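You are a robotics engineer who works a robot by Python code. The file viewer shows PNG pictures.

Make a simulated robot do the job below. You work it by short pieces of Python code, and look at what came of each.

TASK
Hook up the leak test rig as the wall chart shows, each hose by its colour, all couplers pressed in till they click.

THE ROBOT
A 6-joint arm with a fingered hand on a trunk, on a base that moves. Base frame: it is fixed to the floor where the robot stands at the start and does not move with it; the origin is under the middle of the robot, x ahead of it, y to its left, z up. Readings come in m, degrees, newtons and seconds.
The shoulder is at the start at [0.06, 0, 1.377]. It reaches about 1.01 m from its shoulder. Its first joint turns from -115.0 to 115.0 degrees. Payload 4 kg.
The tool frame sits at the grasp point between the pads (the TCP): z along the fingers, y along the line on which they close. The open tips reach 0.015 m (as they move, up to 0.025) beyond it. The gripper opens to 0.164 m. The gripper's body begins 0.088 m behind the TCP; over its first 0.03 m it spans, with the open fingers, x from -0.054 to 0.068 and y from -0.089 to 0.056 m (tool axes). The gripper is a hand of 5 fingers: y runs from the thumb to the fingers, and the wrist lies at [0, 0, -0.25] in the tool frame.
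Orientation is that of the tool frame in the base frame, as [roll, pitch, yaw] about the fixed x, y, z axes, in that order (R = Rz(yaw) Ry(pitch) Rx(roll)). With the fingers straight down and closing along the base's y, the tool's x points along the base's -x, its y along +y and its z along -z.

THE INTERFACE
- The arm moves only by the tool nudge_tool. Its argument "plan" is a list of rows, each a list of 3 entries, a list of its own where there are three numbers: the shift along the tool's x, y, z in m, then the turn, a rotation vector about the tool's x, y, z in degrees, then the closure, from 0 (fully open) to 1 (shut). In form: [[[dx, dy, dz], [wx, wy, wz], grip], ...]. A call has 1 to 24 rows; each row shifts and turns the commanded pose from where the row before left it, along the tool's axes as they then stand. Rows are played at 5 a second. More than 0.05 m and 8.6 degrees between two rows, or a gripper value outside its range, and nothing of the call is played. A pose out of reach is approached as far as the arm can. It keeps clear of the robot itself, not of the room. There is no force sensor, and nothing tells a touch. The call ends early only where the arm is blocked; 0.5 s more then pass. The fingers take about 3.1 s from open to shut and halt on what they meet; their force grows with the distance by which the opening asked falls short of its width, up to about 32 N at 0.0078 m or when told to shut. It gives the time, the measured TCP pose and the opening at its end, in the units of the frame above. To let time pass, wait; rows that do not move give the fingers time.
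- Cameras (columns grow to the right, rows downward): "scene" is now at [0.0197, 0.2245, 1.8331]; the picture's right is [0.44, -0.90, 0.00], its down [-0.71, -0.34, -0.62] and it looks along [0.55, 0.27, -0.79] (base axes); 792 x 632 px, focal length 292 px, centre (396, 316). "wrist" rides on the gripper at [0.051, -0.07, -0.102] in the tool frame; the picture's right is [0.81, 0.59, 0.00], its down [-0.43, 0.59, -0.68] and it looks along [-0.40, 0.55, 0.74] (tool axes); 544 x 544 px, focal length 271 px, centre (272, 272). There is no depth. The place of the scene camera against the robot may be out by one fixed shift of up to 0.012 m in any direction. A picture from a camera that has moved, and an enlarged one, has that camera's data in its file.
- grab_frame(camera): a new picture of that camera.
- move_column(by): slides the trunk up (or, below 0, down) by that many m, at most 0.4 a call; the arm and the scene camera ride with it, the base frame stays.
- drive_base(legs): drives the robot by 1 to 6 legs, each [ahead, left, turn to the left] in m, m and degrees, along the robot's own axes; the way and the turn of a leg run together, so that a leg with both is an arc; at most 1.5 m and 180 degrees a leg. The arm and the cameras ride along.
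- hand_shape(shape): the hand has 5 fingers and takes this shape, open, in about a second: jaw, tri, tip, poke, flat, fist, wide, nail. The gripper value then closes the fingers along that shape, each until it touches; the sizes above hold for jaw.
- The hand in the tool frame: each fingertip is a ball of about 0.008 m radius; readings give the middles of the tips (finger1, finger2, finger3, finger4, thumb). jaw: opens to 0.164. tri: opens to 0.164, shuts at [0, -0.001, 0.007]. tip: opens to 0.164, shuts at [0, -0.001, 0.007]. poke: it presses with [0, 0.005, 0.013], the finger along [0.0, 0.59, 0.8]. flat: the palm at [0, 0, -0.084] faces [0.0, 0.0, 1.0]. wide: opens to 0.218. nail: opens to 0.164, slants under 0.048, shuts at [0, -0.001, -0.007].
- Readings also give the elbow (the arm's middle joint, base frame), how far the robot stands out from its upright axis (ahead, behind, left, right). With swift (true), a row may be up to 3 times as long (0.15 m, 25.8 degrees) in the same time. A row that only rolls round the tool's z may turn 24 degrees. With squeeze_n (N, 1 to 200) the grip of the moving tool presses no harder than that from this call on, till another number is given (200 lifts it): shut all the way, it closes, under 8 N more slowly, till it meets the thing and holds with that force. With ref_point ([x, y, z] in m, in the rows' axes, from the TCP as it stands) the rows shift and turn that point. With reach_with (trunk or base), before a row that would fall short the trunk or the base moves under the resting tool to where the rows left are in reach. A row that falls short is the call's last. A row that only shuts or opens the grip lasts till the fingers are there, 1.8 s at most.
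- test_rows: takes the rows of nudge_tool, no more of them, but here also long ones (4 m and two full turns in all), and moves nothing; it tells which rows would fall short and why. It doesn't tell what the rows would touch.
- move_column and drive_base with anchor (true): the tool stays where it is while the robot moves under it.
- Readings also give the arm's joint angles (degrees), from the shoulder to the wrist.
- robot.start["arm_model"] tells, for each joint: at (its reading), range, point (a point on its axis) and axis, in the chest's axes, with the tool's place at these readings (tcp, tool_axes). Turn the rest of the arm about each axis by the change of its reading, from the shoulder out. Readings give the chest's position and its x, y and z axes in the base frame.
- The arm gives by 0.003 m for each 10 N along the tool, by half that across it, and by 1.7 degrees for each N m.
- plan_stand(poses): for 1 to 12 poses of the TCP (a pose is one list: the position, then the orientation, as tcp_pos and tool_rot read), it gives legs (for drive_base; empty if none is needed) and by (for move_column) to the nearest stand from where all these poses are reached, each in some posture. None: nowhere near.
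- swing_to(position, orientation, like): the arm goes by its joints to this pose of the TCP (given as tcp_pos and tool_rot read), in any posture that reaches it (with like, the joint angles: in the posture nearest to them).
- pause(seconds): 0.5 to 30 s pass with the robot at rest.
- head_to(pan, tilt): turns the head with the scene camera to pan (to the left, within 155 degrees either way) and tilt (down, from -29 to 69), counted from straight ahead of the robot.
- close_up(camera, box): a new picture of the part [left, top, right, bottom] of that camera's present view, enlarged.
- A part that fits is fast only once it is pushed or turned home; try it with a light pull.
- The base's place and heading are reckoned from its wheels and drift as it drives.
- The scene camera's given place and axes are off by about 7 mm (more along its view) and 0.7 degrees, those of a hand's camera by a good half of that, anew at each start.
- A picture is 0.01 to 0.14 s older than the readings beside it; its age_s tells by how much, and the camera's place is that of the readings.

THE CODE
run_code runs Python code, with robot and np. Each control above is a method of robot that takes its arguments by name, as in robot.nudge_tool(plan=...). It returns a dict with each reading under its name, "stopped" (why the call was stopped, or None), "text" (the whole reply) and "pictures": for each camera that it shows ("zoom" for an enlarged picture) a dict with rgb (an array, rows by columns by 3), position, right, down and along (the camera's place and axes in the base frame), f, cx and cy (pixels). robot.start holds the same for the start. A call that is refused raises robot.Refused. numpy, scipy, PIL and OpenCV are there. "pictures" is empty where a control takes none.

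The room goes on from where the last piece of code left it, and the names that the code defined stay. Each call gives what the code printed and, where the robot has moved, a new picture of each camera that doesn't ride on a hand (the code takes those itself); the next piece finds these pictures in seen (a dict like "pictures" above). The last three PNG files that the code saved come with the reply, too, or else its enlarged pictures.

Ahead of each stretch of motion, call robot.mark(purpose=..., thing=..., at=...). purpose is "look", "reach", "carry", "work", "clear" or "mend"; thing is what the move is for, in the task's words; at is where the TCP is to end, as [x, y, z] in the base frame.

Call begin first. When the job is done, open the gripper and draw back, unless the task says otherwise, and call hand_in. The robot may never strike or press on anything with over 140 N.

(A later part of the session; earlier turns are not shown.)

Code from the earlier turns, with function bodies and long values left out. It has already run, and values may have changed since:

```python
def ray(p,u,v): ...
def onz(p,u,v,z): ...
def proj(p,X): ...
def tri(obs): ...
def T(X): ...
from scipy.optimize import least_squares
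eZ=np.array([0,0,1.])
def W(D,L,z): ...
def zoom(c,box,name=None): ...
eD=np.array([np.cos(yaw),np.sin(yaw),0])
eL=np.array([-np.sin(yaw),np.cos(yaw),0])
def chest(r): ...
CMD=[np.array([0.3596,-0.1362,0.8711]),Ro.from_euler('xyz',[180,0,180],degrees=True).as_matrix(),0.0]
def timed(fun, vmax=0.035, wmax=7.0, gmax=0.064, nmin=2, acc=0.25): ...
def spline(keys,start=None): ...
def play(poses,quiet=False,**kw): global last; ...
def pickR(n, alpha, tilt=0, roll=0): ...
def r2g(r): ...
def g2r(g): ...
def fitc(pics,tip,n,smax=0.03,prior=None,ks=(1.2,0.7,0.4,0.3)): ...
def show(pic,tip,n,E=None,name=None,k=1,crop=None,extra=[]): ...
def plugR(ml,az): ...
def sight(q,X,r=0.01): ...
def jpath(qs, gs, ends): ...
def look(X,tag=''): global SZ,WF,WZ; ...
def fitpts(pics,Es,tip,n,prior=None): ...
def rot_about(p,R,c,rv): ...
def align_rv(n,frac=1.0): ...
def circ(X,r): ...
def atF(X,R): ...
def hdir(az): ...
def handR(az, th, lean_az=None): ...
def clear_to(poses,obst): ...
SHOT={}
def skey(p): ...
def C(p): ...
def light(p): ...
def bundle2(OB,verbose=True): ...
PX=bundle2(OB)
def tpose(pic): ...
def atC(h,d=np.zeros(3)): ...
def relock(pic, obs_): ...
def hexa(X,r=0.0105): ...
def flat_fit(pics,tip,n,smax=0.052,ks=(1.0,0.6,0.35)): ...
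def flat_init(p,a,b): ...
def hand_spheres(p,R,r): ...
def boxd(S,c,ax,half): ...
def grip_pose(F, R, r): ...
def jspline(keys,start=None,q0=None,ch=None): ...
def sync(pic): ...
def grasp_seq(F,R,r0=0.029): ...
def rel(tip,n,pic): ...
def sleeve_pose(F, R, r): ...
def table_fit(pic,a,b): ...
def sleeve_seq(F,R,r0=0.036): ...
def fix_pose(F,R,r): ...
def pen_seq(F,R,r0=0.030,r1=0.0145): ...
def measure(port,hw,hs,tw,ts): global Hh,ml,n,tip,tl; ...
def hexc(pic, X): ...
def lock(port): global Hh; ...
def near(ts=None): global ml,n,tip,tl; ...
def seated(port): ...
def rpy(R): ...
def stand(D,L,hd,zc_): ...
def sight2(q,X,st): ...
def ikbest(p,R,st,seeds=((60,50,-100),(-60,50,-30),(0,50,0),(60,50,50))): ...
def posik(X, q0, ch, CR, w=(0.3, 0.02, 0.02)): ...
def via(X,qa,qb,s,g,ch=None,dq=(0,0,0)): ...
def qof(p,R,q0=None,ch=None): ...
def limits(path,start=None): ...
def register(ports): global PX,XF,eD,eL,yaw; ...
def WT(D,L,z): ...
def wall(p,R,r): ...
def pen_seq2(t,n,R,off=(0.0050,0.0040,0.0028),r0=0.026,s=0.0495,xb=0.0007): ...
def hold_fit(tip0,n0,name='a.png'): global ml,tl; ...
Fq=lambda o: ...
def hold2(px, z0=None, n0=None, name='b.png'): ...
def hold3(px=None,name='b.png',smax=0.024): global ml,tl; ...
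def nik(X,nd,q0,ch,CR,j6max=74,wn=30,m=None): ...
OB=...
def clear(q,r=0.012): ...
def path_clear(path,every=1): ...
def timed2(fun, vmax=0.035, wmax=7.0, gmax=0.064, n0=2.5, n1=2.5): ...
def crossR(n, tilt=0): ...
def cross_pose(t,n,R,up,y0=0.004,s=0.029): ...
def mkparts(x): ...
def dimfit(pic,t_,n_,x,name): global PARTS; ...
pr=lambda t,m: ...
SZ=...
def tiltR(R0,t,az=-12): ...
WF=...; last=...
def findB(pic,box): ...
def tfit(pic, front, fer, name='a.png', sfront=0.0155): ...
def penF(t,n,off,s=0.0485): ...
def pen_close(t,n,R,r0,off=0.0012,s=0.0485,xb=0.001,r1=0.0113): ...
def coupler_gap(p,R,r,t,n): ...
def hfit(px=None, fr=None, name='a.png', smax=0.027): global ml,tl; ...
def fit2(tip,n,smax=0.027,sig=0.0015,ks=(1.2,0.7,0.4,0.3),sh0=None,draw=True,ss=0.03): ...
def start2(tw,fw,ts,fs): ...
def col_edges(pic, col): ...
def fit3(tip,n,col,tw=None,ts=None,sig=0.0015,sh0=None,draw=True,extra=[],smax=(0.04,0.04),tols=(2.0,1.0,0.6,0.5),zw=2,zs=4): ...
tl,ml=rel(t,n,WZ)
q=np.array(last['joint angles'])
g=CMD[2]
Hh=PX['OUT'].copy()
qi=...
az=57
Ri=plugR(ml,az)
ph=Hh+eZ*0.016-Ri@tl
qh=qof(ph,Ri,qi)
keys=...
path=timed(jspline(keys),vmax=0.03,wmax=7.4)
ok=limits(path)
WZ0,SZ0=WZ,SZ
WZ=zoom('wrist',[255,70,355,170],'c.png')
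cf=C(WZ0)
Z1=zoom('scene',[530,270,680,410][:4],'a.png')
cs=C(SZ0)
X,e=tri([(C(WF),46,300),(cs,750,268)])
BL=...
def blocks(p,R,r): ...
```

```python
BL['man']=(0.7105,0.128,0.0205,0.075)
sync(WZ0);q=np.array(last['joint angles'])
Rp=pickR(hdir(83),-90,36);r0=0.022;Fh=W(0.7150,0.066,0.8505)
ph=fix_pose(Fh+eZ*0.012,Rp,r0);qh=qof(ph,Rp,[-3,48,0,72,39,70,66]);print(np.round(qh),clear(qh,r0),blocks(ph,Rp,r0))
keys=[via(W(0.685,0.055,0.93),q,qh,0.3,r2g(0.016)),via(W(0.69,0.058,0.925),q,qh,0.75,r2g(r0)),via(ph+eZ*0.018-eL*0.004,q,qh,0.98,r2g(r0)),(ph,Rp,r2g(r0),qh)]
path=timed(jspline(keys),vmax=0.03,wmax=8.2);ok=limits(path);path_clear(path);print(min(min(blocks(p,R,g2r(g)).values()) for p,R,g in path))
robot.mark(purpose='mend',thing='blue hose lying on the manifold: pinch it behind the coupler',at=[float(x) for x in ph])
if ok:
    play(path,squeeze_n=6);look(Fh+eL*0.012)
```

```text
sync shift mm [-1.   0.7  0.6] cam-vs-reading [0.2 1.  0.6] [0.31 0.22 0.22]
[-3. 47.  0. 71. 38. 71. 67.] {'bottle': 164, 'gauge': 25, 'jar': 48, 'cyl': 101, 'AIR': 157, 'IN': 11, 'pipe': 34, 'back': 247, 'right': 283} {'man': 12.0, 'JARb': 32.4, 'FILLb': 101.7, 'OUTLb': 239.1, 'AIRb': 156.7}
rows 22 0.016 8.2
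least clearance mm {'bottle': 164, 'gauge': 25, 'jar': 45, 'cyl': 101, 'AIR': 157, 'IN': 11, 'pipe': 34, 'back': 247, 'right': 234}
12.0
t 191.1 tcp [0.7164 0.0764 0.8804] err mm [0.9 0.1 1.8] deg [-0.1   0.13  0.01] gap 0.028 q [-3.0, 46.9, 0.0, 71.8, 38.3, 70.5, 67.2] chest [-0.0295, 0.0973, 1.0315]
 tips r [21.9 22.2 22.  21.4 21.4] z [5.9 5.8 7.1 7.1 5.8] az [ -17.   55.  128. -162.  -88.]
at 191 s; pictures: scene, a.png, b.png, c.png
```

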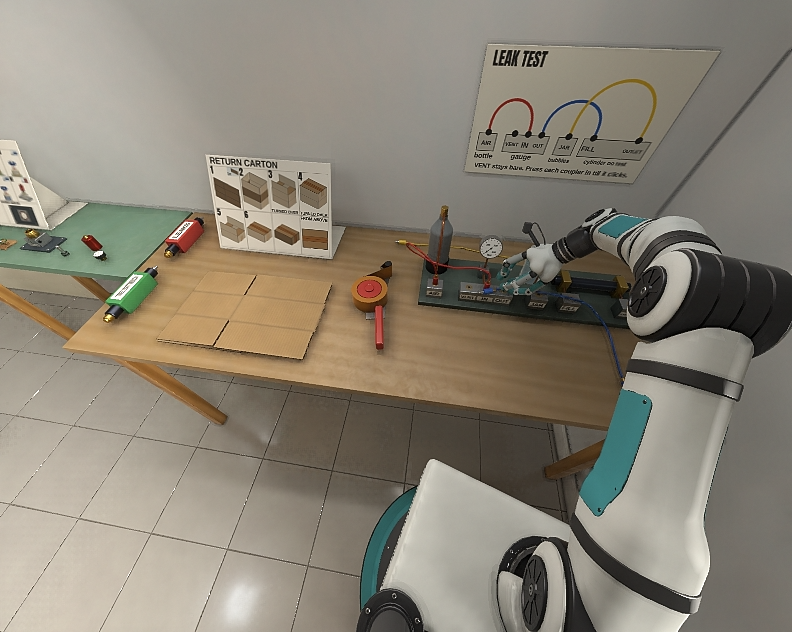

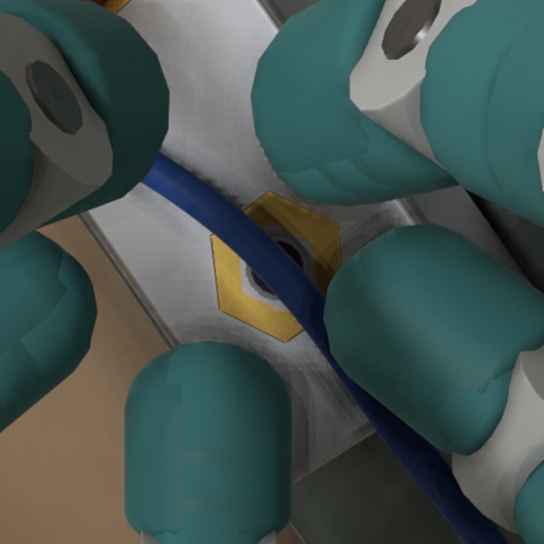

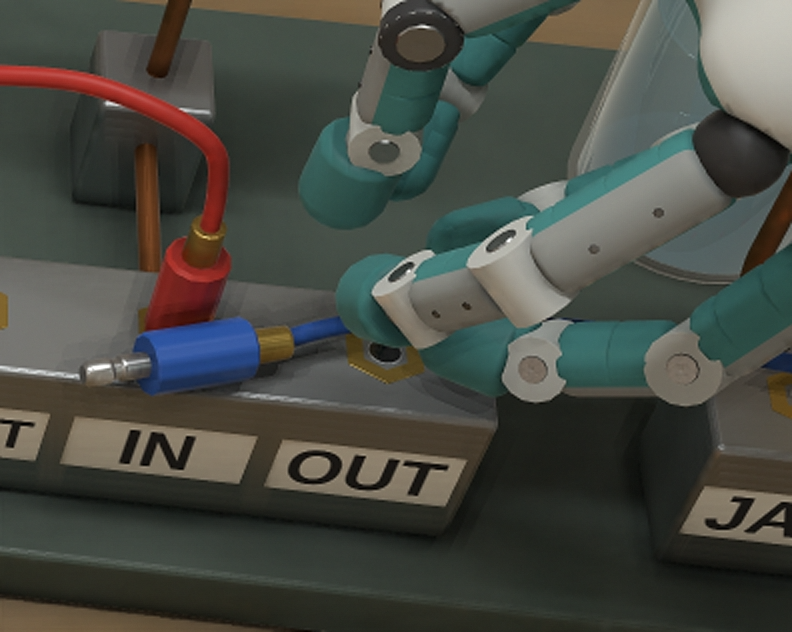

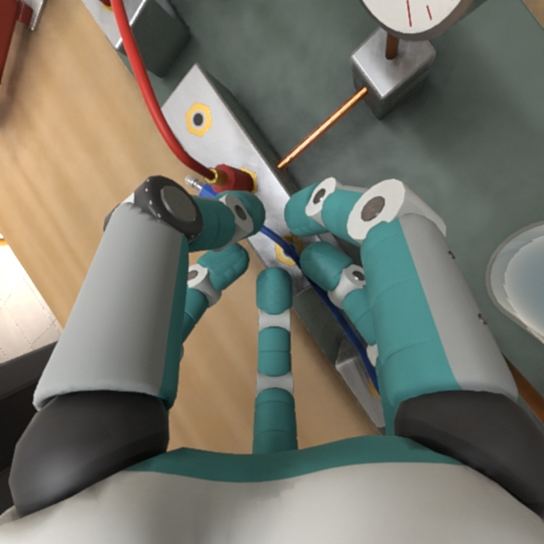

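```python
print(relock(WZ,[(WZ,PX['OUT'],277,267)]));sync(WZ);c=C(WZ)
hp=[onz(c,*px,0.851) for px in [(160,172),(235,228),(290,282),(330,340),(400,440),(470,525)]];print([T(x).tolist() for x in hp])
Dh=np.interp(0.066,[T(x)[1] for x in hp][::-1],[T(x)[0] for x in hp][::-1]);Fh=W(Dh,0.066,0.8510);print(T(Fh))
def close_at(F,R,r0,r1=0.0113,rmin=0.0135,step=0.0028):
    rs=np.linspace(r0,r1,int(np.ceil((r0-r1)/step))+1)
    return [(fix_pose(F,R,max((a+b)/2,rmin)),R,r2g(b)) for a,b in zip(rs[:-1],rs[1:])]
seq=timed(spline([(fix_pose(Fh,Rp,r0),Rp,r2g(r0))]),vmax=0.007)+close_at(Fh,Rp,r0);print([blocks(p,R,g2r(g))['man'] for p,R,g in seq])
robot.mark(purpose='mend',thing='blue hose lying on the manifold: pinch it behind the coupler',at=[float(x) for x in seq[-1][0]])
play(seq,squeeze_n=8);print(last['fingertips']);look(Fh+eL*0.012)
```

```text
[-1.8  1.6  0.2]
sync shift mm [-2.5 -0.2  1.7] cam-vs-reading [-3.4 -0.3 -0. ] [-0.08 -0.16  0.14]
[[0.7077, 0.0969, 0.851], [0.7117, 0.0851, 0.851], [0.7136, 0.0753, 0.851], [0.7136, 0.0662, 0.851], [0.7136, 0.0507, 0.851], [0.7148, 0.0369, 0.851]]
[0.7136 0.066  0.851 ]
[12.7, 9.5, 4.7, 1.5, 0.5, 1.1, 1.0, 0.8, 1.1]
t 193.4 tcp [0.7155 0.0694 0.861 ] err mm [ 2.2 -0.7 -1.6] deg [-0.1   0.21 -0.05] gap 0.0102 q [-2.3, 48.6, 0.0, 71.6, 38.5, 69.5, 65.6] chest [-0.0295, 0.0973, 1.0315]
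 tips r [13.5 12.2 13.5 11.4 12.3] z [5.7 5.5 5.8 6.4 6. ] az [ -21.   47.  138. -158.  -91.]
[[0.0126, -0.0048, 0.0057], [0.0083, 0.0089, 0.0055], [-0.01, 0.0091, 0.0058], [-0.0106, -0.0042, 0.0064], [-0.0003, -0.0123, 0.006]]
at 194 s; pictures: scene, a.png, b.png, c.png
```

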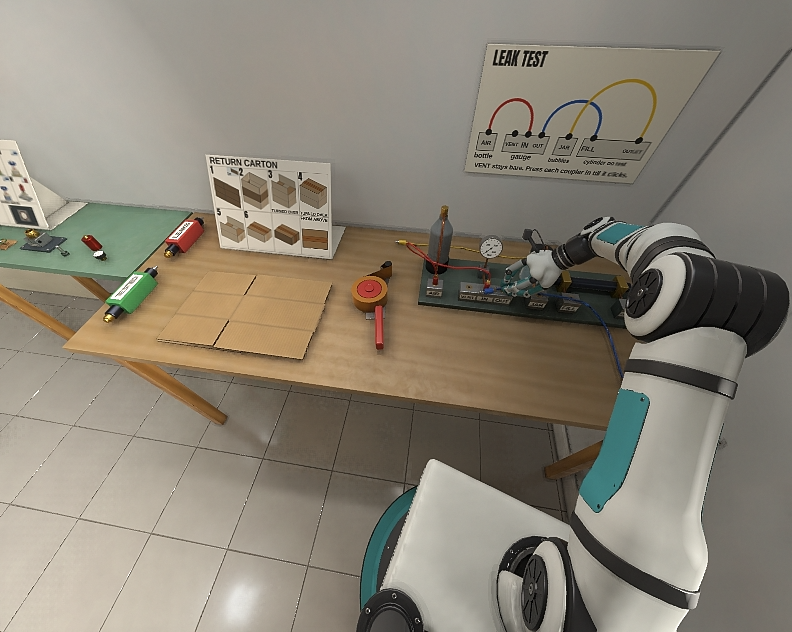

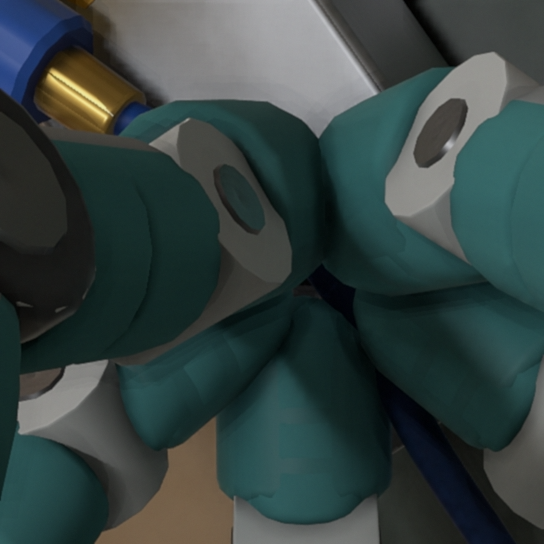

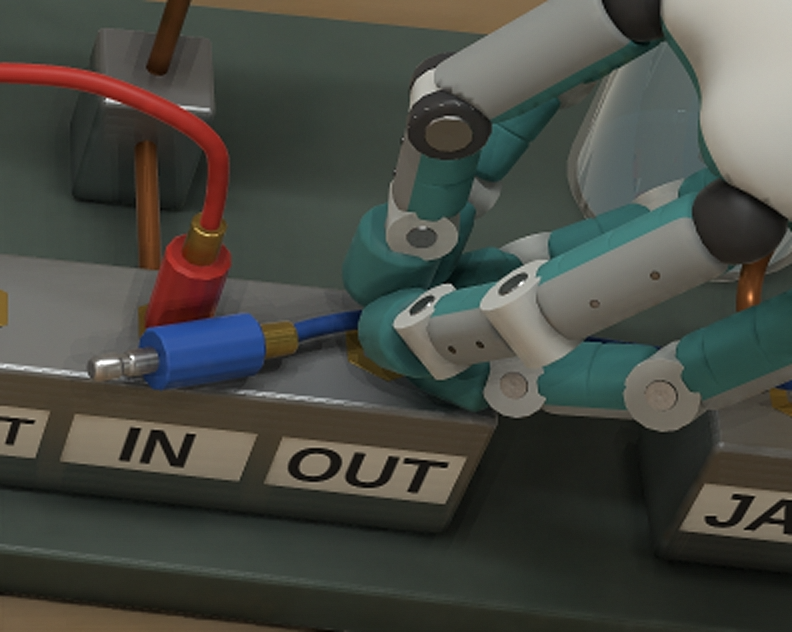

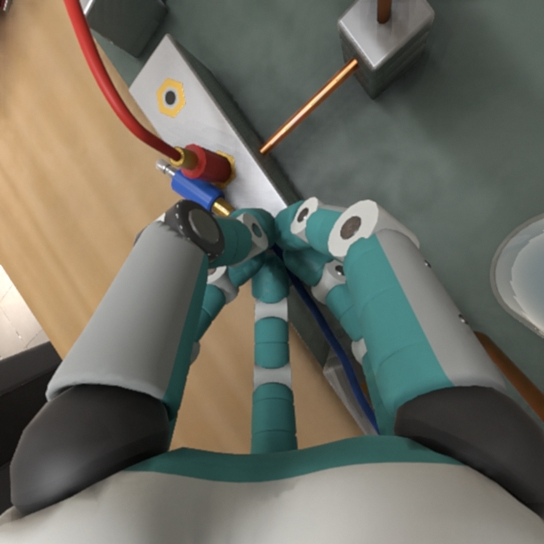

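```python
path=timed(spline([(CMD[0]+W(0,-0.015,0.003),CMD[1],CMD[2]),(CMD[0]+W(-0.001,-0.053,0.0035),CMD[1],CMD[2])]),vmax=0.010);path_clear(path);print(min(min(blocks(p,R,0.013).values()) for p,R,g in path))
robot.mark(purpose='mend',thing='blue hose: draw its coupler clear of the red one',at=[float(x) for x in path[-1][0]])
play(path);print(last['fingertips']);look(W(0.708,0.06,0.851))
```

```text
least clearance mm {'bottle': 177, 'gauge': 37, 'jar': 27, 'cyl': 60, 'AIR': 172, 'IN': 22, 'pipe': 17, 'back': 249, 'right': 224}
0.8
t 195.8 tcp [0.7148 0.0169 0.8625] err mm [ 2.5 -0.2 -3.6] deg [-0.1   0.21 -0.05] gap 0.0064 q [2.0, 50.7, 0.0, 67.5, 37.0, 73.4, 63.7] chest [-0.0293, 0.0971, 1.0315]
 tips r [12.9 13.4 11.8 12.6 11.2] z [6.8 6.7 6.9 7.9 6.6] az [ -21.   51.  128. -158.  -90.]
[[0.0121, -0.0046, 0.0068], [0.0084, 0.0104, 0.0067], [-0.0072, 0.0093, 0.0069], [-0.0117, -0.0047, 0.0079], [0.0, -0.0112, 0.0066]]
at 196 s; pictures: scene, a.png, b.png, c.png
```

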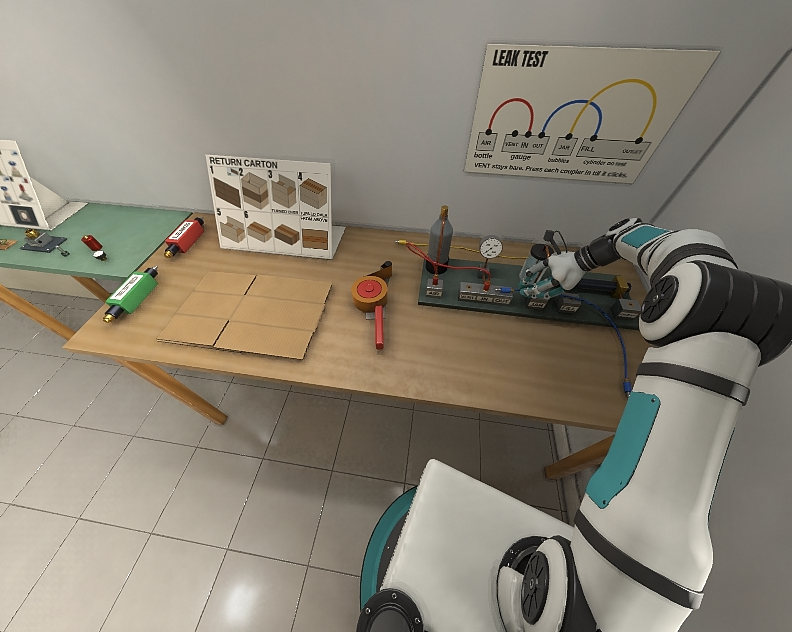

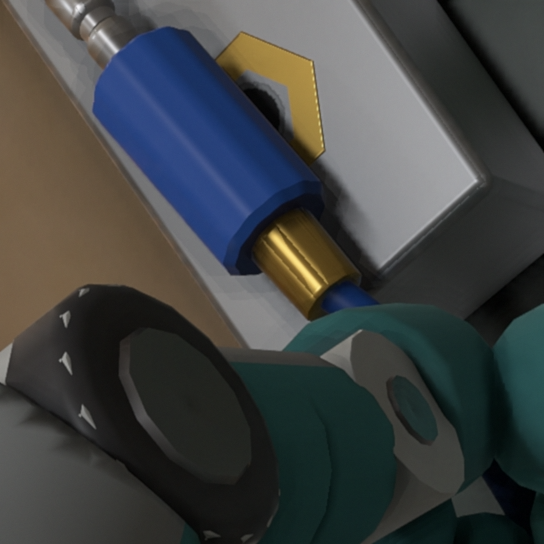

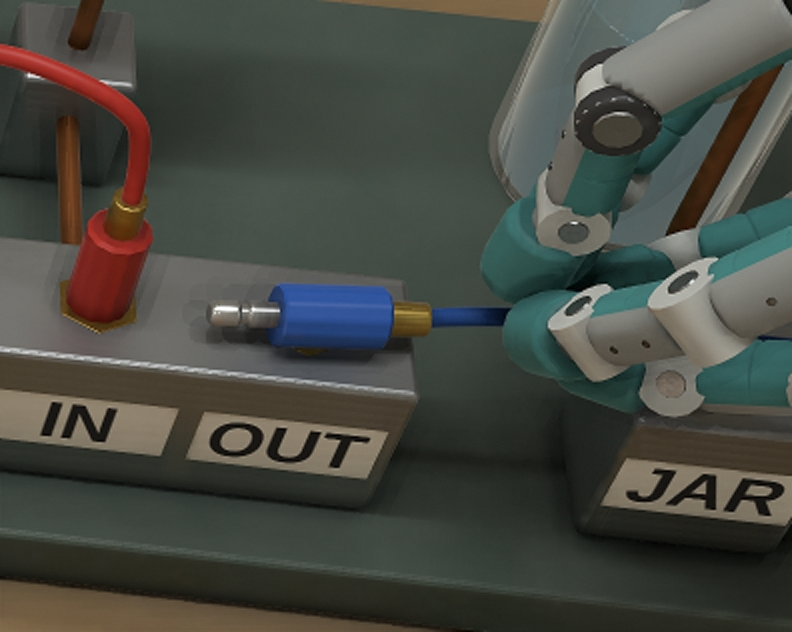

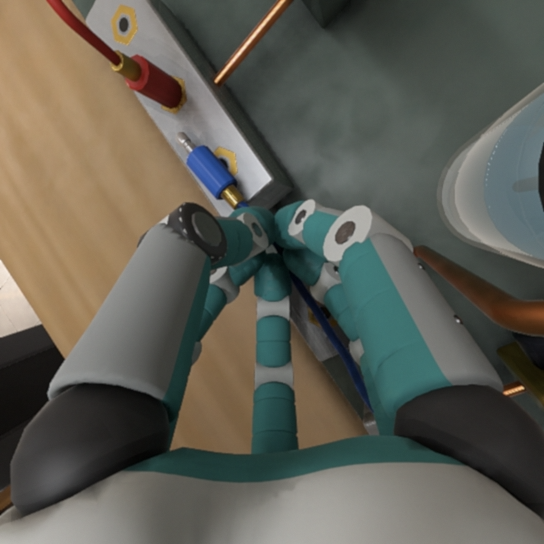

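```python
cs=C(SZ);Wc=zoom('wrist',[235,205,335,305],'c.png')
t,n,sh=start2((62,-12+20),(128,62),(208,314),(272,315))
c=C(WZ);a=onz(c,130,68,0.8505);b=onz(c,338,290,0.851);n=(a-b)/np.linalg.norm(a-b)
t,n,E=fitc([WZ],a+n*0.016,n,smax=0.056,ks=(1.2,0.7,0.4,0.3));print('wrist fit tip',T(t),'axis',T(n),'ferrule end',T(t-n*0.052),len(E[0]));show(WZ,t,n,E[0],'a.png',2);rel(t,n,WZ)
print('scene',[T(onz(cs,*px,0.8505)).tolist() for px in [(207,314),(430,319),(505,317)]]);show(SZ,t,n,None,'b.png',1)
p,R=tpose(WZ);print(T(p),[T(p+R@np.array(f)).tolist() for f in last['fingertips']])
```

```text
wrist fit tip [0.7043 0.1078 0.8442] axis [-0.119   0.9928 -0.0143] ferrule end [0.7104 0.0561 0.8449] 251
tip in tool [-21.4 -61.1  66.5] theta 53.4 side -13.7
  finger 1 behind tip 86.6 lateral 13.3 toward palm 14.3 dist 19.5
  finger 2 behind tip 97.5 lateral 6.9 toward palm 5.4 dist 8.7
  finger 3 behind tip 92.8 lateral -8.0 toward palm 5.9 dist 10.0
  finger 4 behind tip 80.3 lateral -9.6 toward palm 13.4 dist 16.5
  finger 5 behind tip 78.7 lateral 2.8 toward palm 18.4 dist 18.6
scene [[0.7024, 0.1048, 0.8505], [0.7086, 0.0517, 0.8505], [0.7119, 0.0338, 0.8505]]
[0.7148 0.0173 0.8625] [[0.7278, 0.0235, 0.8597], [0.7227, 0.0118, 0.851], [0.7073, 0.0147, 0.8514], [0.7042, 0.0271, 0.8588], [0.7163, 0.0302, 0.8637]]
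at 196 s; pictures: c.png, a.png, b.png
```

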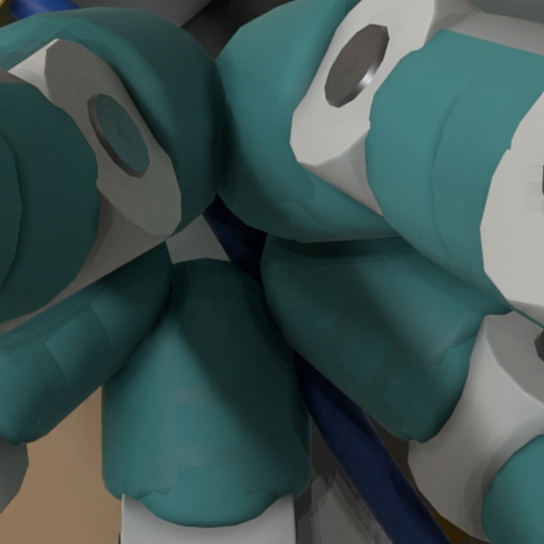

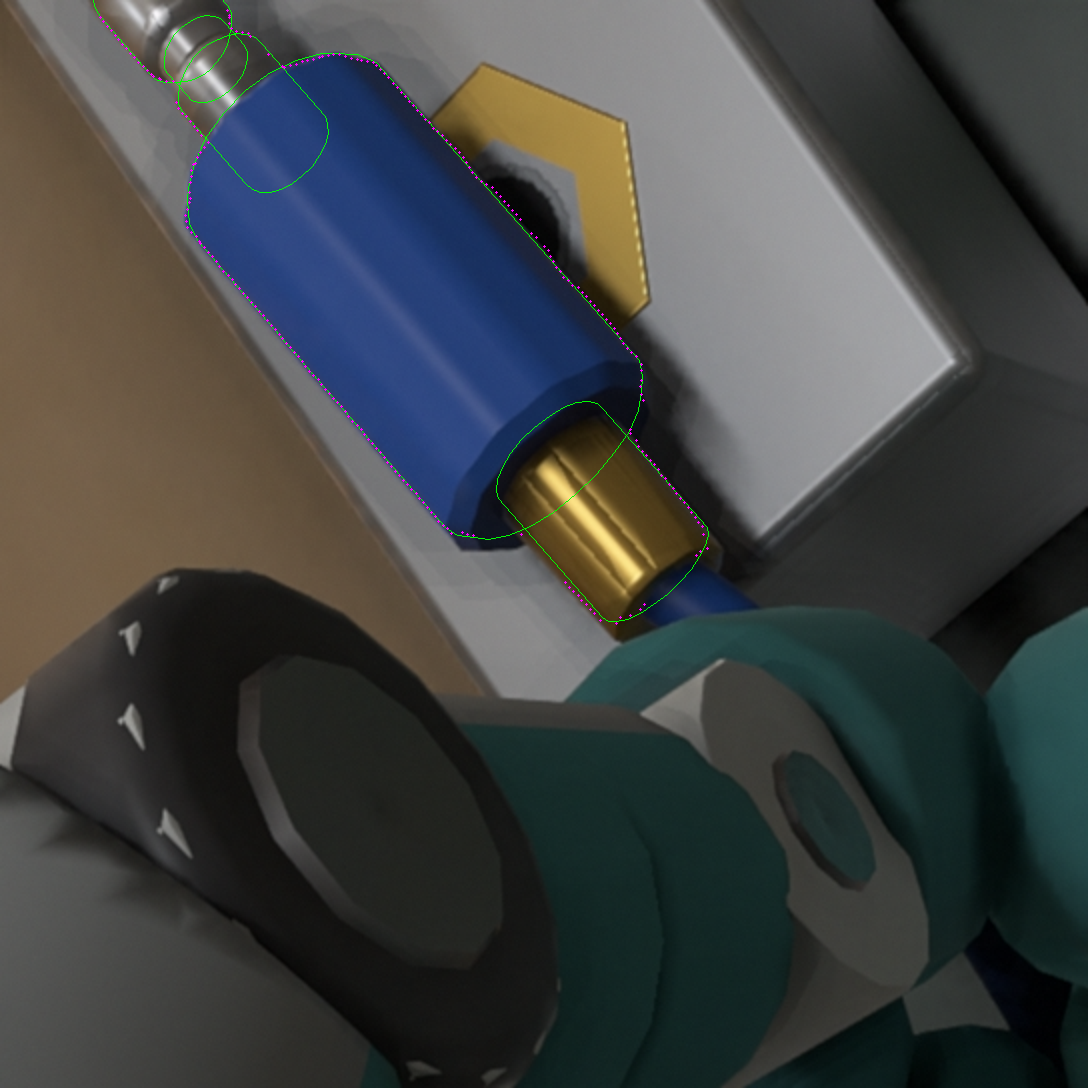

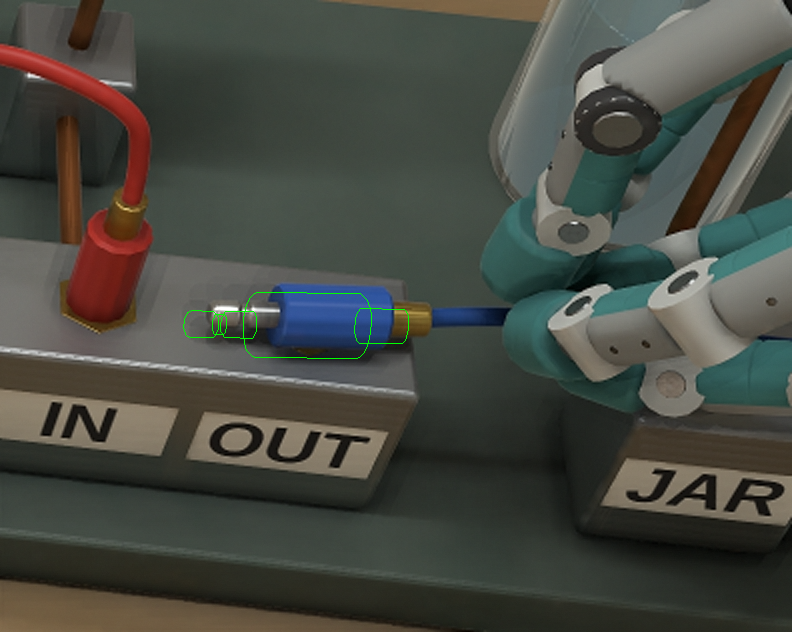

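```python
sync(WZ);ch,CR=chest(last);q=np.array(last['joint angles'])
tA=W(0.7024,0.1048,0.8503);fA=W(0.7086,0.0517,0.8505);nA=(tA-fA)/np.linalg.norm(tA-fA)
# the wrist camera's view of the same coupler, at the known height
c=C(WZ);print(T(onz(c,130,68,0.8503)),T(onz(c,338,293,0.8505)),T(tA-nA*0.016))
for az_,tilt in [(92,45),(86,45),(86,42)]:
    Rt=pickR(hdir(az_),-90,tilt)
    for L_,z_,r_ in [(0.040,0.8435,0.024),(0.043,0.8445,0.0175),(0.047,0.860,0.012)]:
        p_=fix_pose(W(0.7098,L_,z_),Rt,r_);qq=qof(p_,Rt,q);cl=clear(qq,r_);print(az_,tilt,L_,np.round(qq),{k:cl[k] for k in ('gauge','jar','pipe','IN','cyl')},{k:v for k,v in blocks(p_,Rt,r_).items() if v<30},coupler_gap(p_,Rt,r_,tA,nA))
```

```text
sync shift mm [ 2.5  0.2 -3.6] cam-vs-reading [-0.   0.4 -0. ] [-0.13 -0.35  0.09]
[0.7077 0.0903 0.8503] [0.7131 0.053  0.8505] [0.7043 0.0889 0.8504]
out of reach 5.837861624656742 [ 1. 55.  0. 64. 42. 81. 56.]
92 45 0.04 [ 1. 55.  0. 64. 42. 81. 56.] {'gauge': 46, 'jar': 35, 'pipe': 22, 'IN': 36, 'cyl': 71} {'man': 4.1, 'JARb': 2.1} 2.4
out of reach 5.584339776048624 [ 1. 55.  0. 64. 42. 81. 56.]
92 45 0.043 [ 1. 55.  0. 64. 42. 81. 56.] {'gauge': 51, 'jar': 34, 'pipe': 22, 'IN': 41, 'cyl': 71} {'man': 1.6, 'JARb': 0.6} -1.0
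out of reach 7.547260916916065 [ 1. 54.  0. 64. 42. 81. 56.]
92 45 0.047 [ 1. 54.  0. 64. 42. 81. 56.] {'gauge': 54, 'jar': 39, 'pipe': 24, 'IN': 43, 'cyl': 79} {'man': 10.1, 'JARb': 12.1} -1.3
86 45 0.04 [ 2. 53.  0. 67. 45. 78. 59.] {'gauge': 48, 'jar': 33, 'pipe': 23, 'IN': 38, 'cyl': 70} {'man': 3.6, 'JARb': -0.4} 2.2
86 45 0.043 [ 2. 54.  0. 67. 45. 78. 58.] {'gauge': 53, 'jar': 34, 'pipe': 23, 'IN': 42, 'cyl': 71} {'man': 1.2, 'JARb': -1.5} -1.2
86 45 0.047 [ 2. 53.  0. 67. 44. 79. 59.] {'gauge': 56, 'jar': 37, 'pipe': 23, 'IN': 45, 'cyl': 79} {'man': 9.9, 'JARb': 11.3} -1.4
86 42 0.04 [ 1. 52.  0. 68. 42. 76. 60.] {'gauge': 47, 'jar': 34, 'pipe': 25, 'IN': 35, 'cyl': 72} {'man': 3.6, 'JARb': 1.2} 2.2
86 42 0.043 [ 1. 52.  0. 68. 42. 76. 60.] {'gauge': 52, 'jar': 35, 'pipe': 25, 'IN': 40, 'cyl': 73} {'man': 1.2, 'JARb': 0.6} -1.2
86 42 0.047 [ 1. 51.  0. 68. 42. 77. 61.] {'gauge': 55, 'jar': 38, 'pipe': 25, 'IN': 43, 'cyl': 81} {'man': 10.0, 'JARb': 13.5} -1.3
at 196 s; pictures: none, as the robot has not moved
```

```python
X,e=tri([(C(WZ),338,293),(C(SZ),430,319)]);print(T(X),e)
Rt=pickR(hdir(90),-90,42);r0=0.024
F1=W(0.7140,0.020,0.8515);F2=W(0.7128,0.039,0.8428)
path=timed(spline([(fix_pose(F1,Rt,r0),Rt,r2g(r0)),(fix_pose(W(0.7132,0.034,0.847),Rt,r0),Rt,r2g(r0)),(fix_pose(F2,Rt,r0),Rt,r2g(r0))]),vmax=0.007,gmax=0.05);path_clear(path);print([min(blocks(p,R,g2r(g)).values()) for p,R,g in path])
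robot.mark(purpose='reach',thing='blue hose coupler (on the manifold)',at=[float(x) for x in path[-1][0]])
play(path);print(last['fingertips']);look(W(0.71,0.062,0.849))
```

```text
[0.7116 0.0522 0.8484] [array([ 2.9, 13.6]), array([-6. , -3.4])]
short 4 1.3
short 5 1.8
least clearance mm {'bottle': 192, 'gauge': 44, 'jar': 23, 'cyl': 56, 'AIR': 186, 'IN': 36, 'pipe': 12, 'back': 249, 'right': 216}
[1.5, 2.2, 2.7, 2.5, 1.3, 2.0, 2.6, 3.1, 2.3, 1.9]
t 198.1 tcp [0.7119 0.0499 0.8622] err mm [-0.1  1.2  1.2] deg [ 0.3  -0.24  0.33] gap 0.0321 q [0.9, 54.6, 0.0, 63.3, 40.6, 80.3, 59.1] chest [-0.0292, 0.0972, 1.0315]
 tips r [24.2 24.9 24.  23.2 23.9] z [6.8 7.4 6.8 6.4 6. ] az [ -16.   55.  124. -163.  -90.]
[[0.0232, -0.0068, 0.0068], [0.0143, 0.0204, 0.0074], [-0.0135, 0.0199, 0.0068], [-0.0222, -0.0068, 0.0064], [-0.0002, -0.0239, 0.006]]
at 198 s; pictures: scene, a.png, b.png, c.png
```

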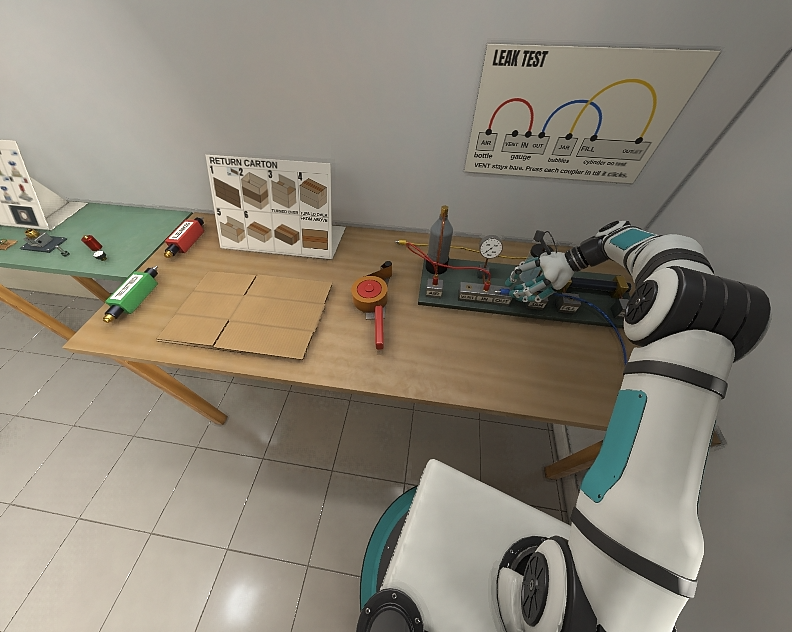

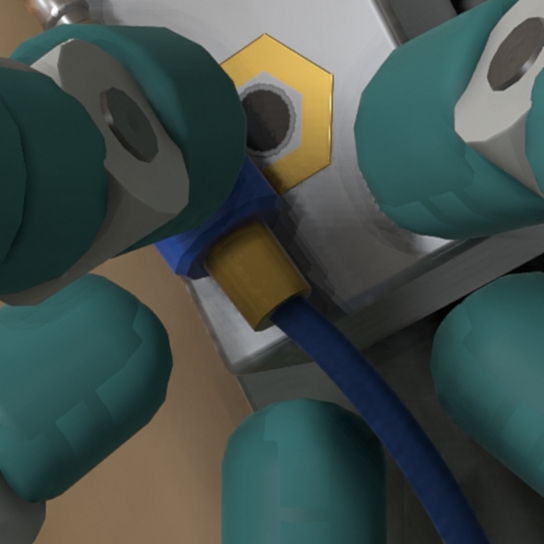

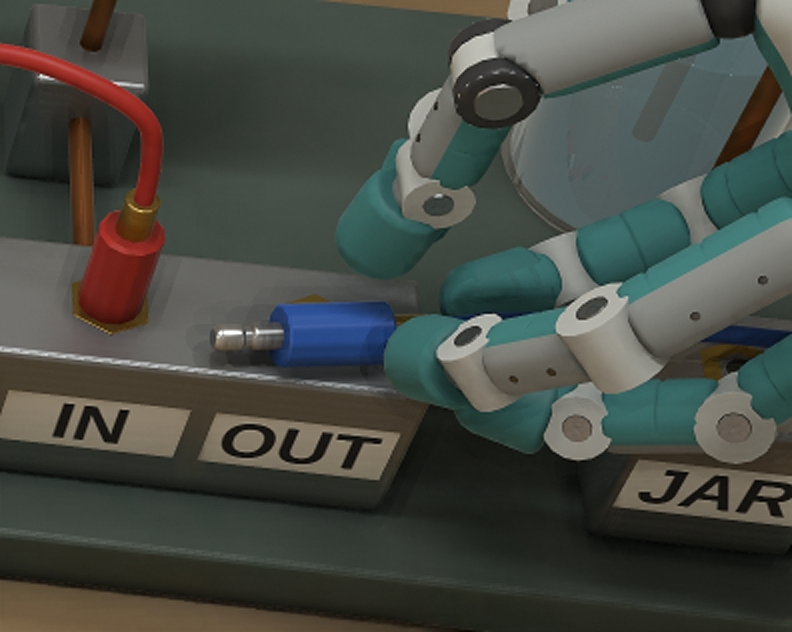

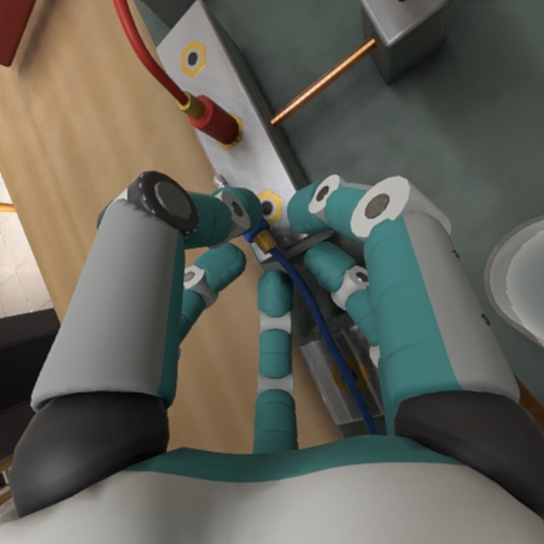

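```python
print(relock(WZ,[(WZ,PX['OUT'],266,118)]));sync(WZ);cw,cs=C(WZ),C(SZ);p,R=tpose(WZ)
X,e=tri([(cw,228,226),(cs,394,333)]);print('sleeve rear',T(X),e)
print('scene tip/rear',T(onz(cs,212,338,0.849)),T(onz(cs,394,333,0.849)))
poly=np.array([(283,312),(315,335),(350,368),(385,413),(420,462),(450,510),(467,544)],float)
def hose_at(px,poly):
    P_=np.vstack([a+(b-a)*np.linspace(0,1,30)[:,None] for a,b in zip(poly[:-1],poly[1:])])
    d,z=min((np.linalg.norm(P_-proj(cw,onz(cs,*px,z)),axis=1).min(),z) for z in np.arange(0.83,0.87,0.0004));return T(onz(cs,*px,z)),round(d,1)
for px in [(465,320),(500,321)]: print(hose_at(px,poly))
for z in (0.846,0.849): print([T(onz(cw,*q_,z)).tolist() for q_ in poly])
print([T(p+R@np.array(f)).tolist() for f in last['fingertips']])
zoom('scene',list(np.r_[proj(C(seen['scene']),W(0.71,0.04,0.85))-[15,12],proj(C(seen['scene']),W(0.71,0.04,0.85))+[15,12]]),'b.png')
```

```text
[-2.9  3.7  0.8]
sync shift mm [-3.4 -1.   1.9] cam-vs-reading [-3.3 -2.2  0.7] [0.03 0.48 0.03]
sleeve rear [0.7028 0.0654 0.8513] [array([ 1.3, 15. ]), array([-6.9, -3.3])]
scene tip/rear [0.6961 0.1064 0.849 ] [0.7042 0.063  0.849 ]
(array([0.7089, 0.0466, 0.8512]), np.float64(0.4))
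(array([0.7105, 0.038 , 0.8504]), np.float64(1.2))
[[0.7029, 0.0558, 0.846], [0.7053, 0.0514, 0.846], [0.7074, 0.0459, 0.846], [0.7089, 0.0392, 0.846], [0.7101, 0.0322, 0.846], [0.7108, 0.0257, 0.846], [0.7108, 0.0213, 0.846]]
[[0.7041, 0.0553, 0.849], [0.7065, 0.051, 0.849], [0.7086, 0.0456, 0.849], [0.71, 0.0391, 0.849], [0.7112, 0.0322, 0.849], [0.7119, 0.0258, 0.849], [0.7119, 0.0215, 0.849]]
[[0.7318, 0.0573, 0.8622], [0.7228, 0.0376, 0.8436], [0.695, 0.0375, 0.8446], [0.6864, 0.057, 0.8629], [0.7085, 0.0694, 0.8745]]
at 198 s; pictures: b.png
```

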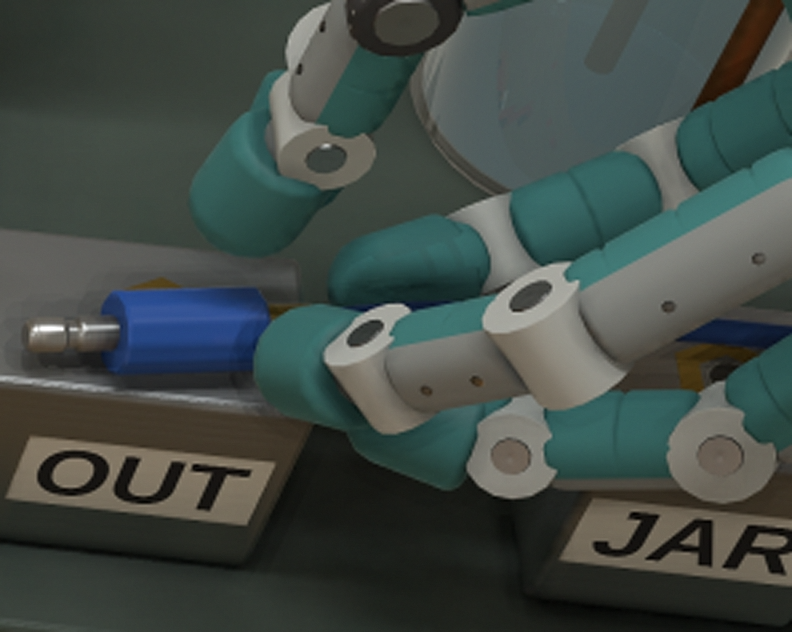

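```python
R1_=pickR(hdir(89),-90,41);R2_=pickR(hdir(88),-90,39);R3_=pickR(hdir(88),-90,36)
ks=[(W(0.7085,0.0400,0.8436),R1_,0.0205),(W(0.7075,0.0425,0.8442),R1_,0.0168),(W(0.7070,0.0440,0.8462),R1_,0.0168),(W(0.7062,0.0470,0.8505),R2_,0.0168),(W(0.7055,0.0505,0.8530),R2_,0.0168),(W(0.7052,0.0525,0.8560),R2_,0.0168),(W(0.7052,0.0545,0.8610),R3_,0.0140),(W(0.7052,0.0560,0.8650),R3_,0.0113)]
seq=[];rp=r0
for F_,R_,r_ in ks: seq.append((fix_pose(F_,R_,max((r_+rp)/2,0.0135)),R_,r2g(r_)));rp=r_
limits(seq);path_clear(seq);print([min(blocks(p,R,g2r(g)).values()) for p,R,g in seq])
robot.mark(purpose='reach',thing='blue hose coupler (on the manifold)',at=[float(x) for x in seq[-1][0]])
play(seq[:6],squeeze_n=8);print(last['fingertips']);look(W(0.705,0.068,0.853))
```

```text
rows 8 0.005 3.0
least clearance mm {'bottle': 186, 'gauge': 44, 'jar': 36, 'cyl': 74, 'AIR': 178, 'IN': 29, 'pipe': 23, 'back': 254, 'right': 238}
[2.7, 1.3, 1.4, 1.7, 2.5, 5.3, 10.8, 15.1]
t 199.7 tcp [0.7068 0.06   0.8694] err mm [ 2.2  1.6 -0.3] deg [0.1  0.38 0.31] gap 0.017 q [-0.6, 50.0, 0.0, 69.1, 39.4, 75.4, 61.2] chest [-0.0294, 0.0973, 1.0315]
 tips r [15.1 16.2 16.4 15.7 17.3] z [6.2 7.  7.1 6.3 6.8] az [ -20.   55.  127. -163.  -91.]
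[[0.0142, -0.0051, 0.0062], [0.0094, 0.0132, 0.007], [-0.0099, 0.0131, 0.0071], [-0.015, -0.0047, 0.0063], [-0.0003, -0.0173, 0.0068]]
at 200 s; pictures: scene, a.png, b.png, c.png
```

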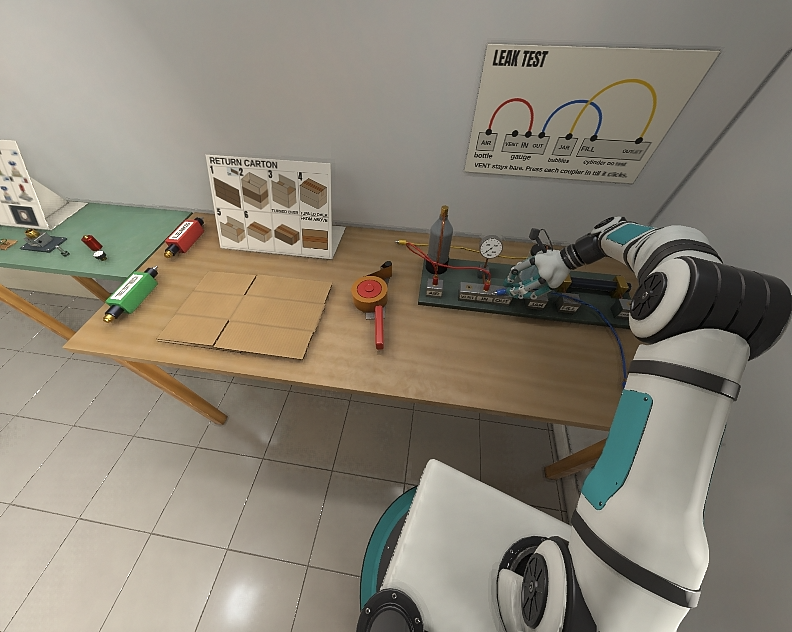

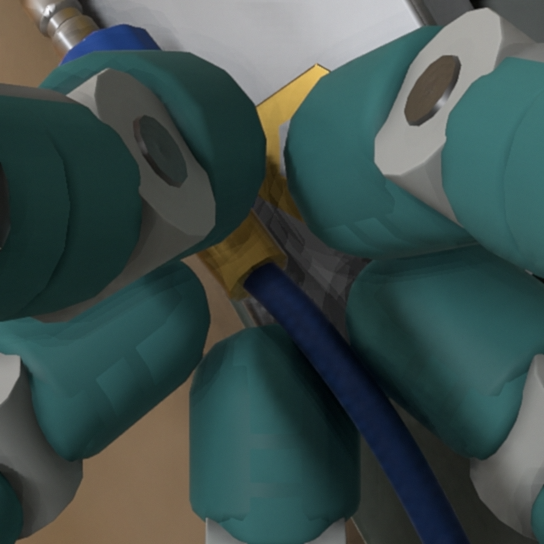

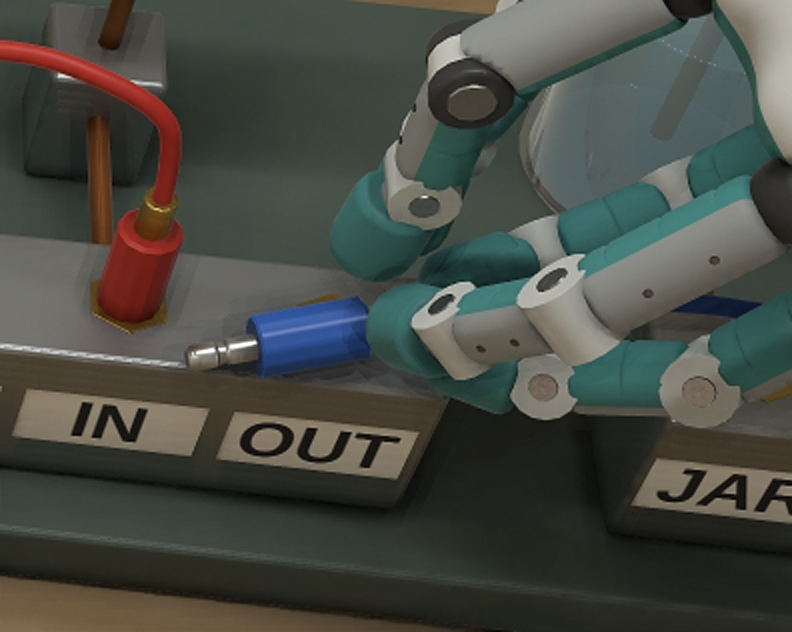

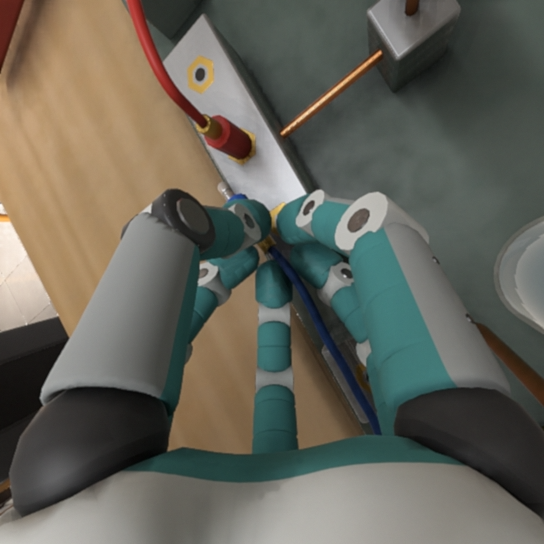

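```python
cw,cs=C(WZ),C(SZ);p,R=tpose(WZ)
Xf,e=tri([(cw,103,68),(cs,256,345)]);print('sleeve front',T(Xf),e)
def solve(x):
    t=Xf+x[:3]/1000;m=hdir(108+x[3]*2)*np.cos(x[4]/30)-eZ*np.sin(x[4]/30);return t,m
def f(x):
    t,m=solve(x);return np.r_[(proj(cw,t)-(103,68))/8,(proj(cw,t-m*0.036)-(258,274))/3,(proj(cw,t+m*0.008)-(68,28))/4,(proj(cs,t)+x[5:7]-(256,345))/2,(proj(cs,t+m*0.015)+x[5:7]-(192,359))/1.5,(proj(cs,t-m*0.026)+x[5:7]-(366,323))/2,x[5:7]/6]
r=least_squares(f,np.zeros(7));t,n=solve(r.x);t=t+n*0.016;print(T(t),T(n),np.round(r.fun,1));tl,ml=rel(t,n,WZ);print('ferrule end in tool',np.round((tl-ml*0.052)*1000,1),'sleeve rear',np.round((tl-ml*0.042)*1000,1))
show(WZ,t,n,None,'a.png',2);show(SZ,t,n,None,'b.png',1)
```

```text
sleeve front [0.6963 0.1011 0.8478] [array([ 1.7, 10.3]), array([-4.7, -2.8])]
[0.6928 0.1175 0.8443] [-0.2242  0.948  -0.2257] [-0.3  0.2  0.1  0.3  0.2  0.1 -0.4  0.3  0.1 -0.2 -0.3 -0.3  1.5  0.8]
tip in tool [-17.2 -28.7  54. ] theta 37.4 side -15.4
  finger 1 behind tip 58.8 lateral 16.4 toward palm 10.3 dist 19.4
  finger 2 behind tip 67.6 lateral 9.0 toward palm -4.7 dist 10.1
  finger 3 behind tip 62.3 lateral -9.6 toward palm -4.7 dist 10.7
  finger 4 behind tip 51.2 lateral -11.8 toward palm 10.0 dist 15.5
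  finger 5 behind tip 47.3 lateral 4.5 toward palm 19.7 dist 20.2
ferrule end in tool [-3.4  1.8 14.2] sleeve rear [-6.  -4.1 21.9]
at 200 s; pictures: a.png, b.png
```

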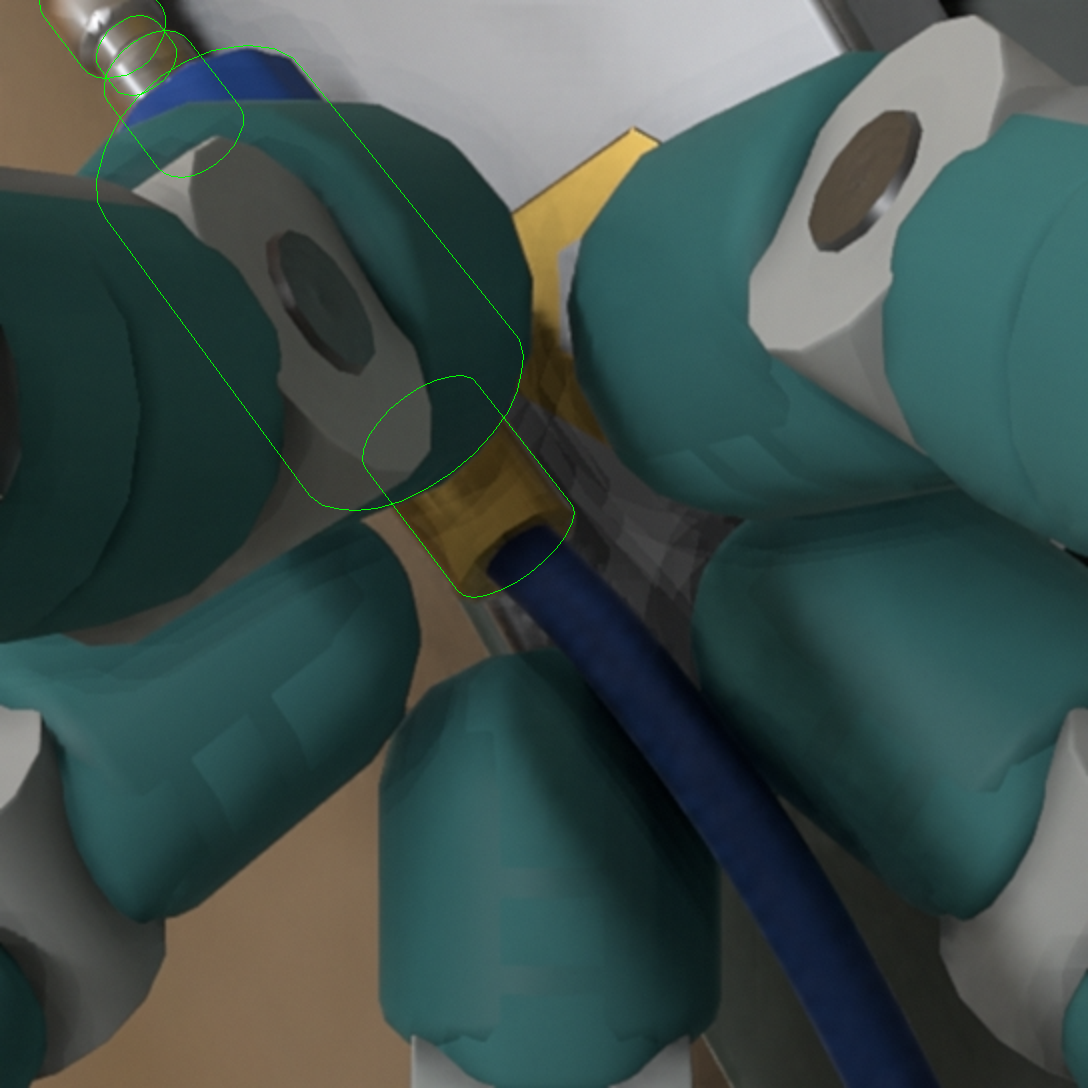

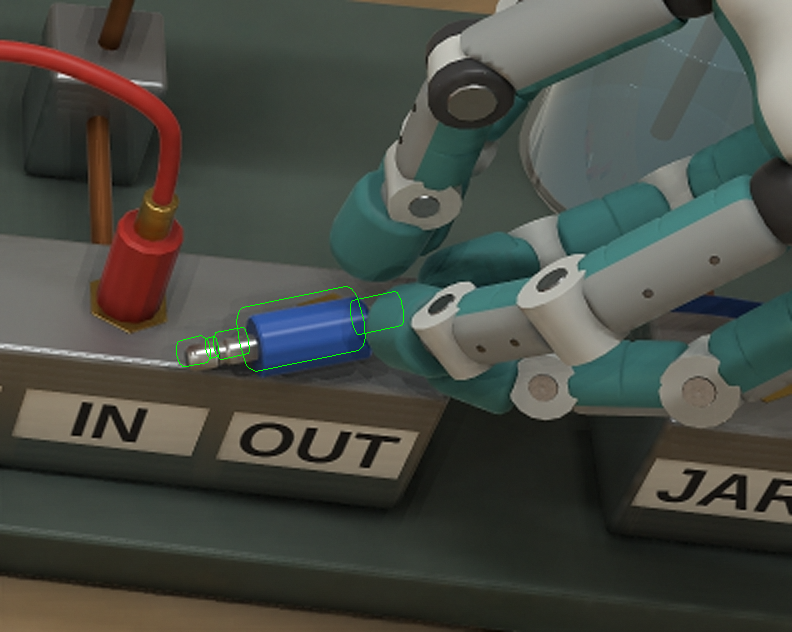

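```python
sync(WZ);ch,CR=chest(last);q=np.array(last['joint angles']);g=r2g(0.0113)
def ringR(thumb_az,lean): return handR(thumb_az+180,lean,thumb_az+180)
Rv=ringR(62,6);print(T(Rv[:,2]),T(-Rv[:,1]))
pv=W(0.7030,0.064,0.924);qv=qof(pv,Rv,[-10,35,0,80,0,60,100]);print(np.round(qv),clear(qv))
pe=W(0.7105,0.078,0.8755);qe=qof(pe,Rv,qv);print('pressed',np.round(qe),clear(qe),blocks(pe,Rv,0.012),sight(qe,PX['OUT']),sight(qv,PX['OUT']))
keys=[(CMD[0]+W(0.001,0.001,0.010),CMD[1],g,q),via(W(0.706,0.066,0.905),q,qv,0.5,g),(pv,Rv,g,qv)]
path=timed(jspline(keys),vmax=0.012,wmax=6,gmax=0.035);ok=limits(path);path_clear(path);print([min(blocks(p,R,g2r(g_)).values()) for p,R,g_ in path])
```

```text
sync shift mm [ 2.9  2.1 -1.5] cam-vs-reading [ 0.7  0.5 -1.2] [ 0.1  -0.06 -0.45]
[-0.0491 -0.0923 -0.9945] [ 0.4669  0.8781 -0.1045]
[-17.  42.   0.  67.  -6.  74. 120.] {'bottle': 122, 'gauge': 40, 'jar': 71, 'cyl': 156, 'AIR': 159, 'IN': 32, 'pipe': 71, 'back': 224, 'right': 409}
pressed [-18.  46.   0.  68.  -6.  70. 122.] {'bottle': 101, 'gauge': 16, 'jar': 68, 'cyl': 137, 'AIR': 137, 'IN': 6, 'pipe': 71, 'back': 216, 'right': 409} {'man': 16.8, 'JARb': 55.4, 'FILLb': 130.3, 'OUTLb': 280.3, 'AIRb': 134.9} 0.003569701389055961 0.032741712496408275
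rows 14 0.011 5.86
least clearance mm {'bottle': 122, 'gauge': 37, 'jar': 45, 'cyl': 89, 'AIR': 159, 'IN': 26, 'pipe': 27, 'back': 224, 'right': 256}
[5.0, 8.3, 13.9, 25.0, 32.7, 36.4, 39.9, 43.8, 48.5, 53.7, 59.1, 63.2, 64.9, 65.4]
at 200 s; pictures: none, as the robot has not moved
```

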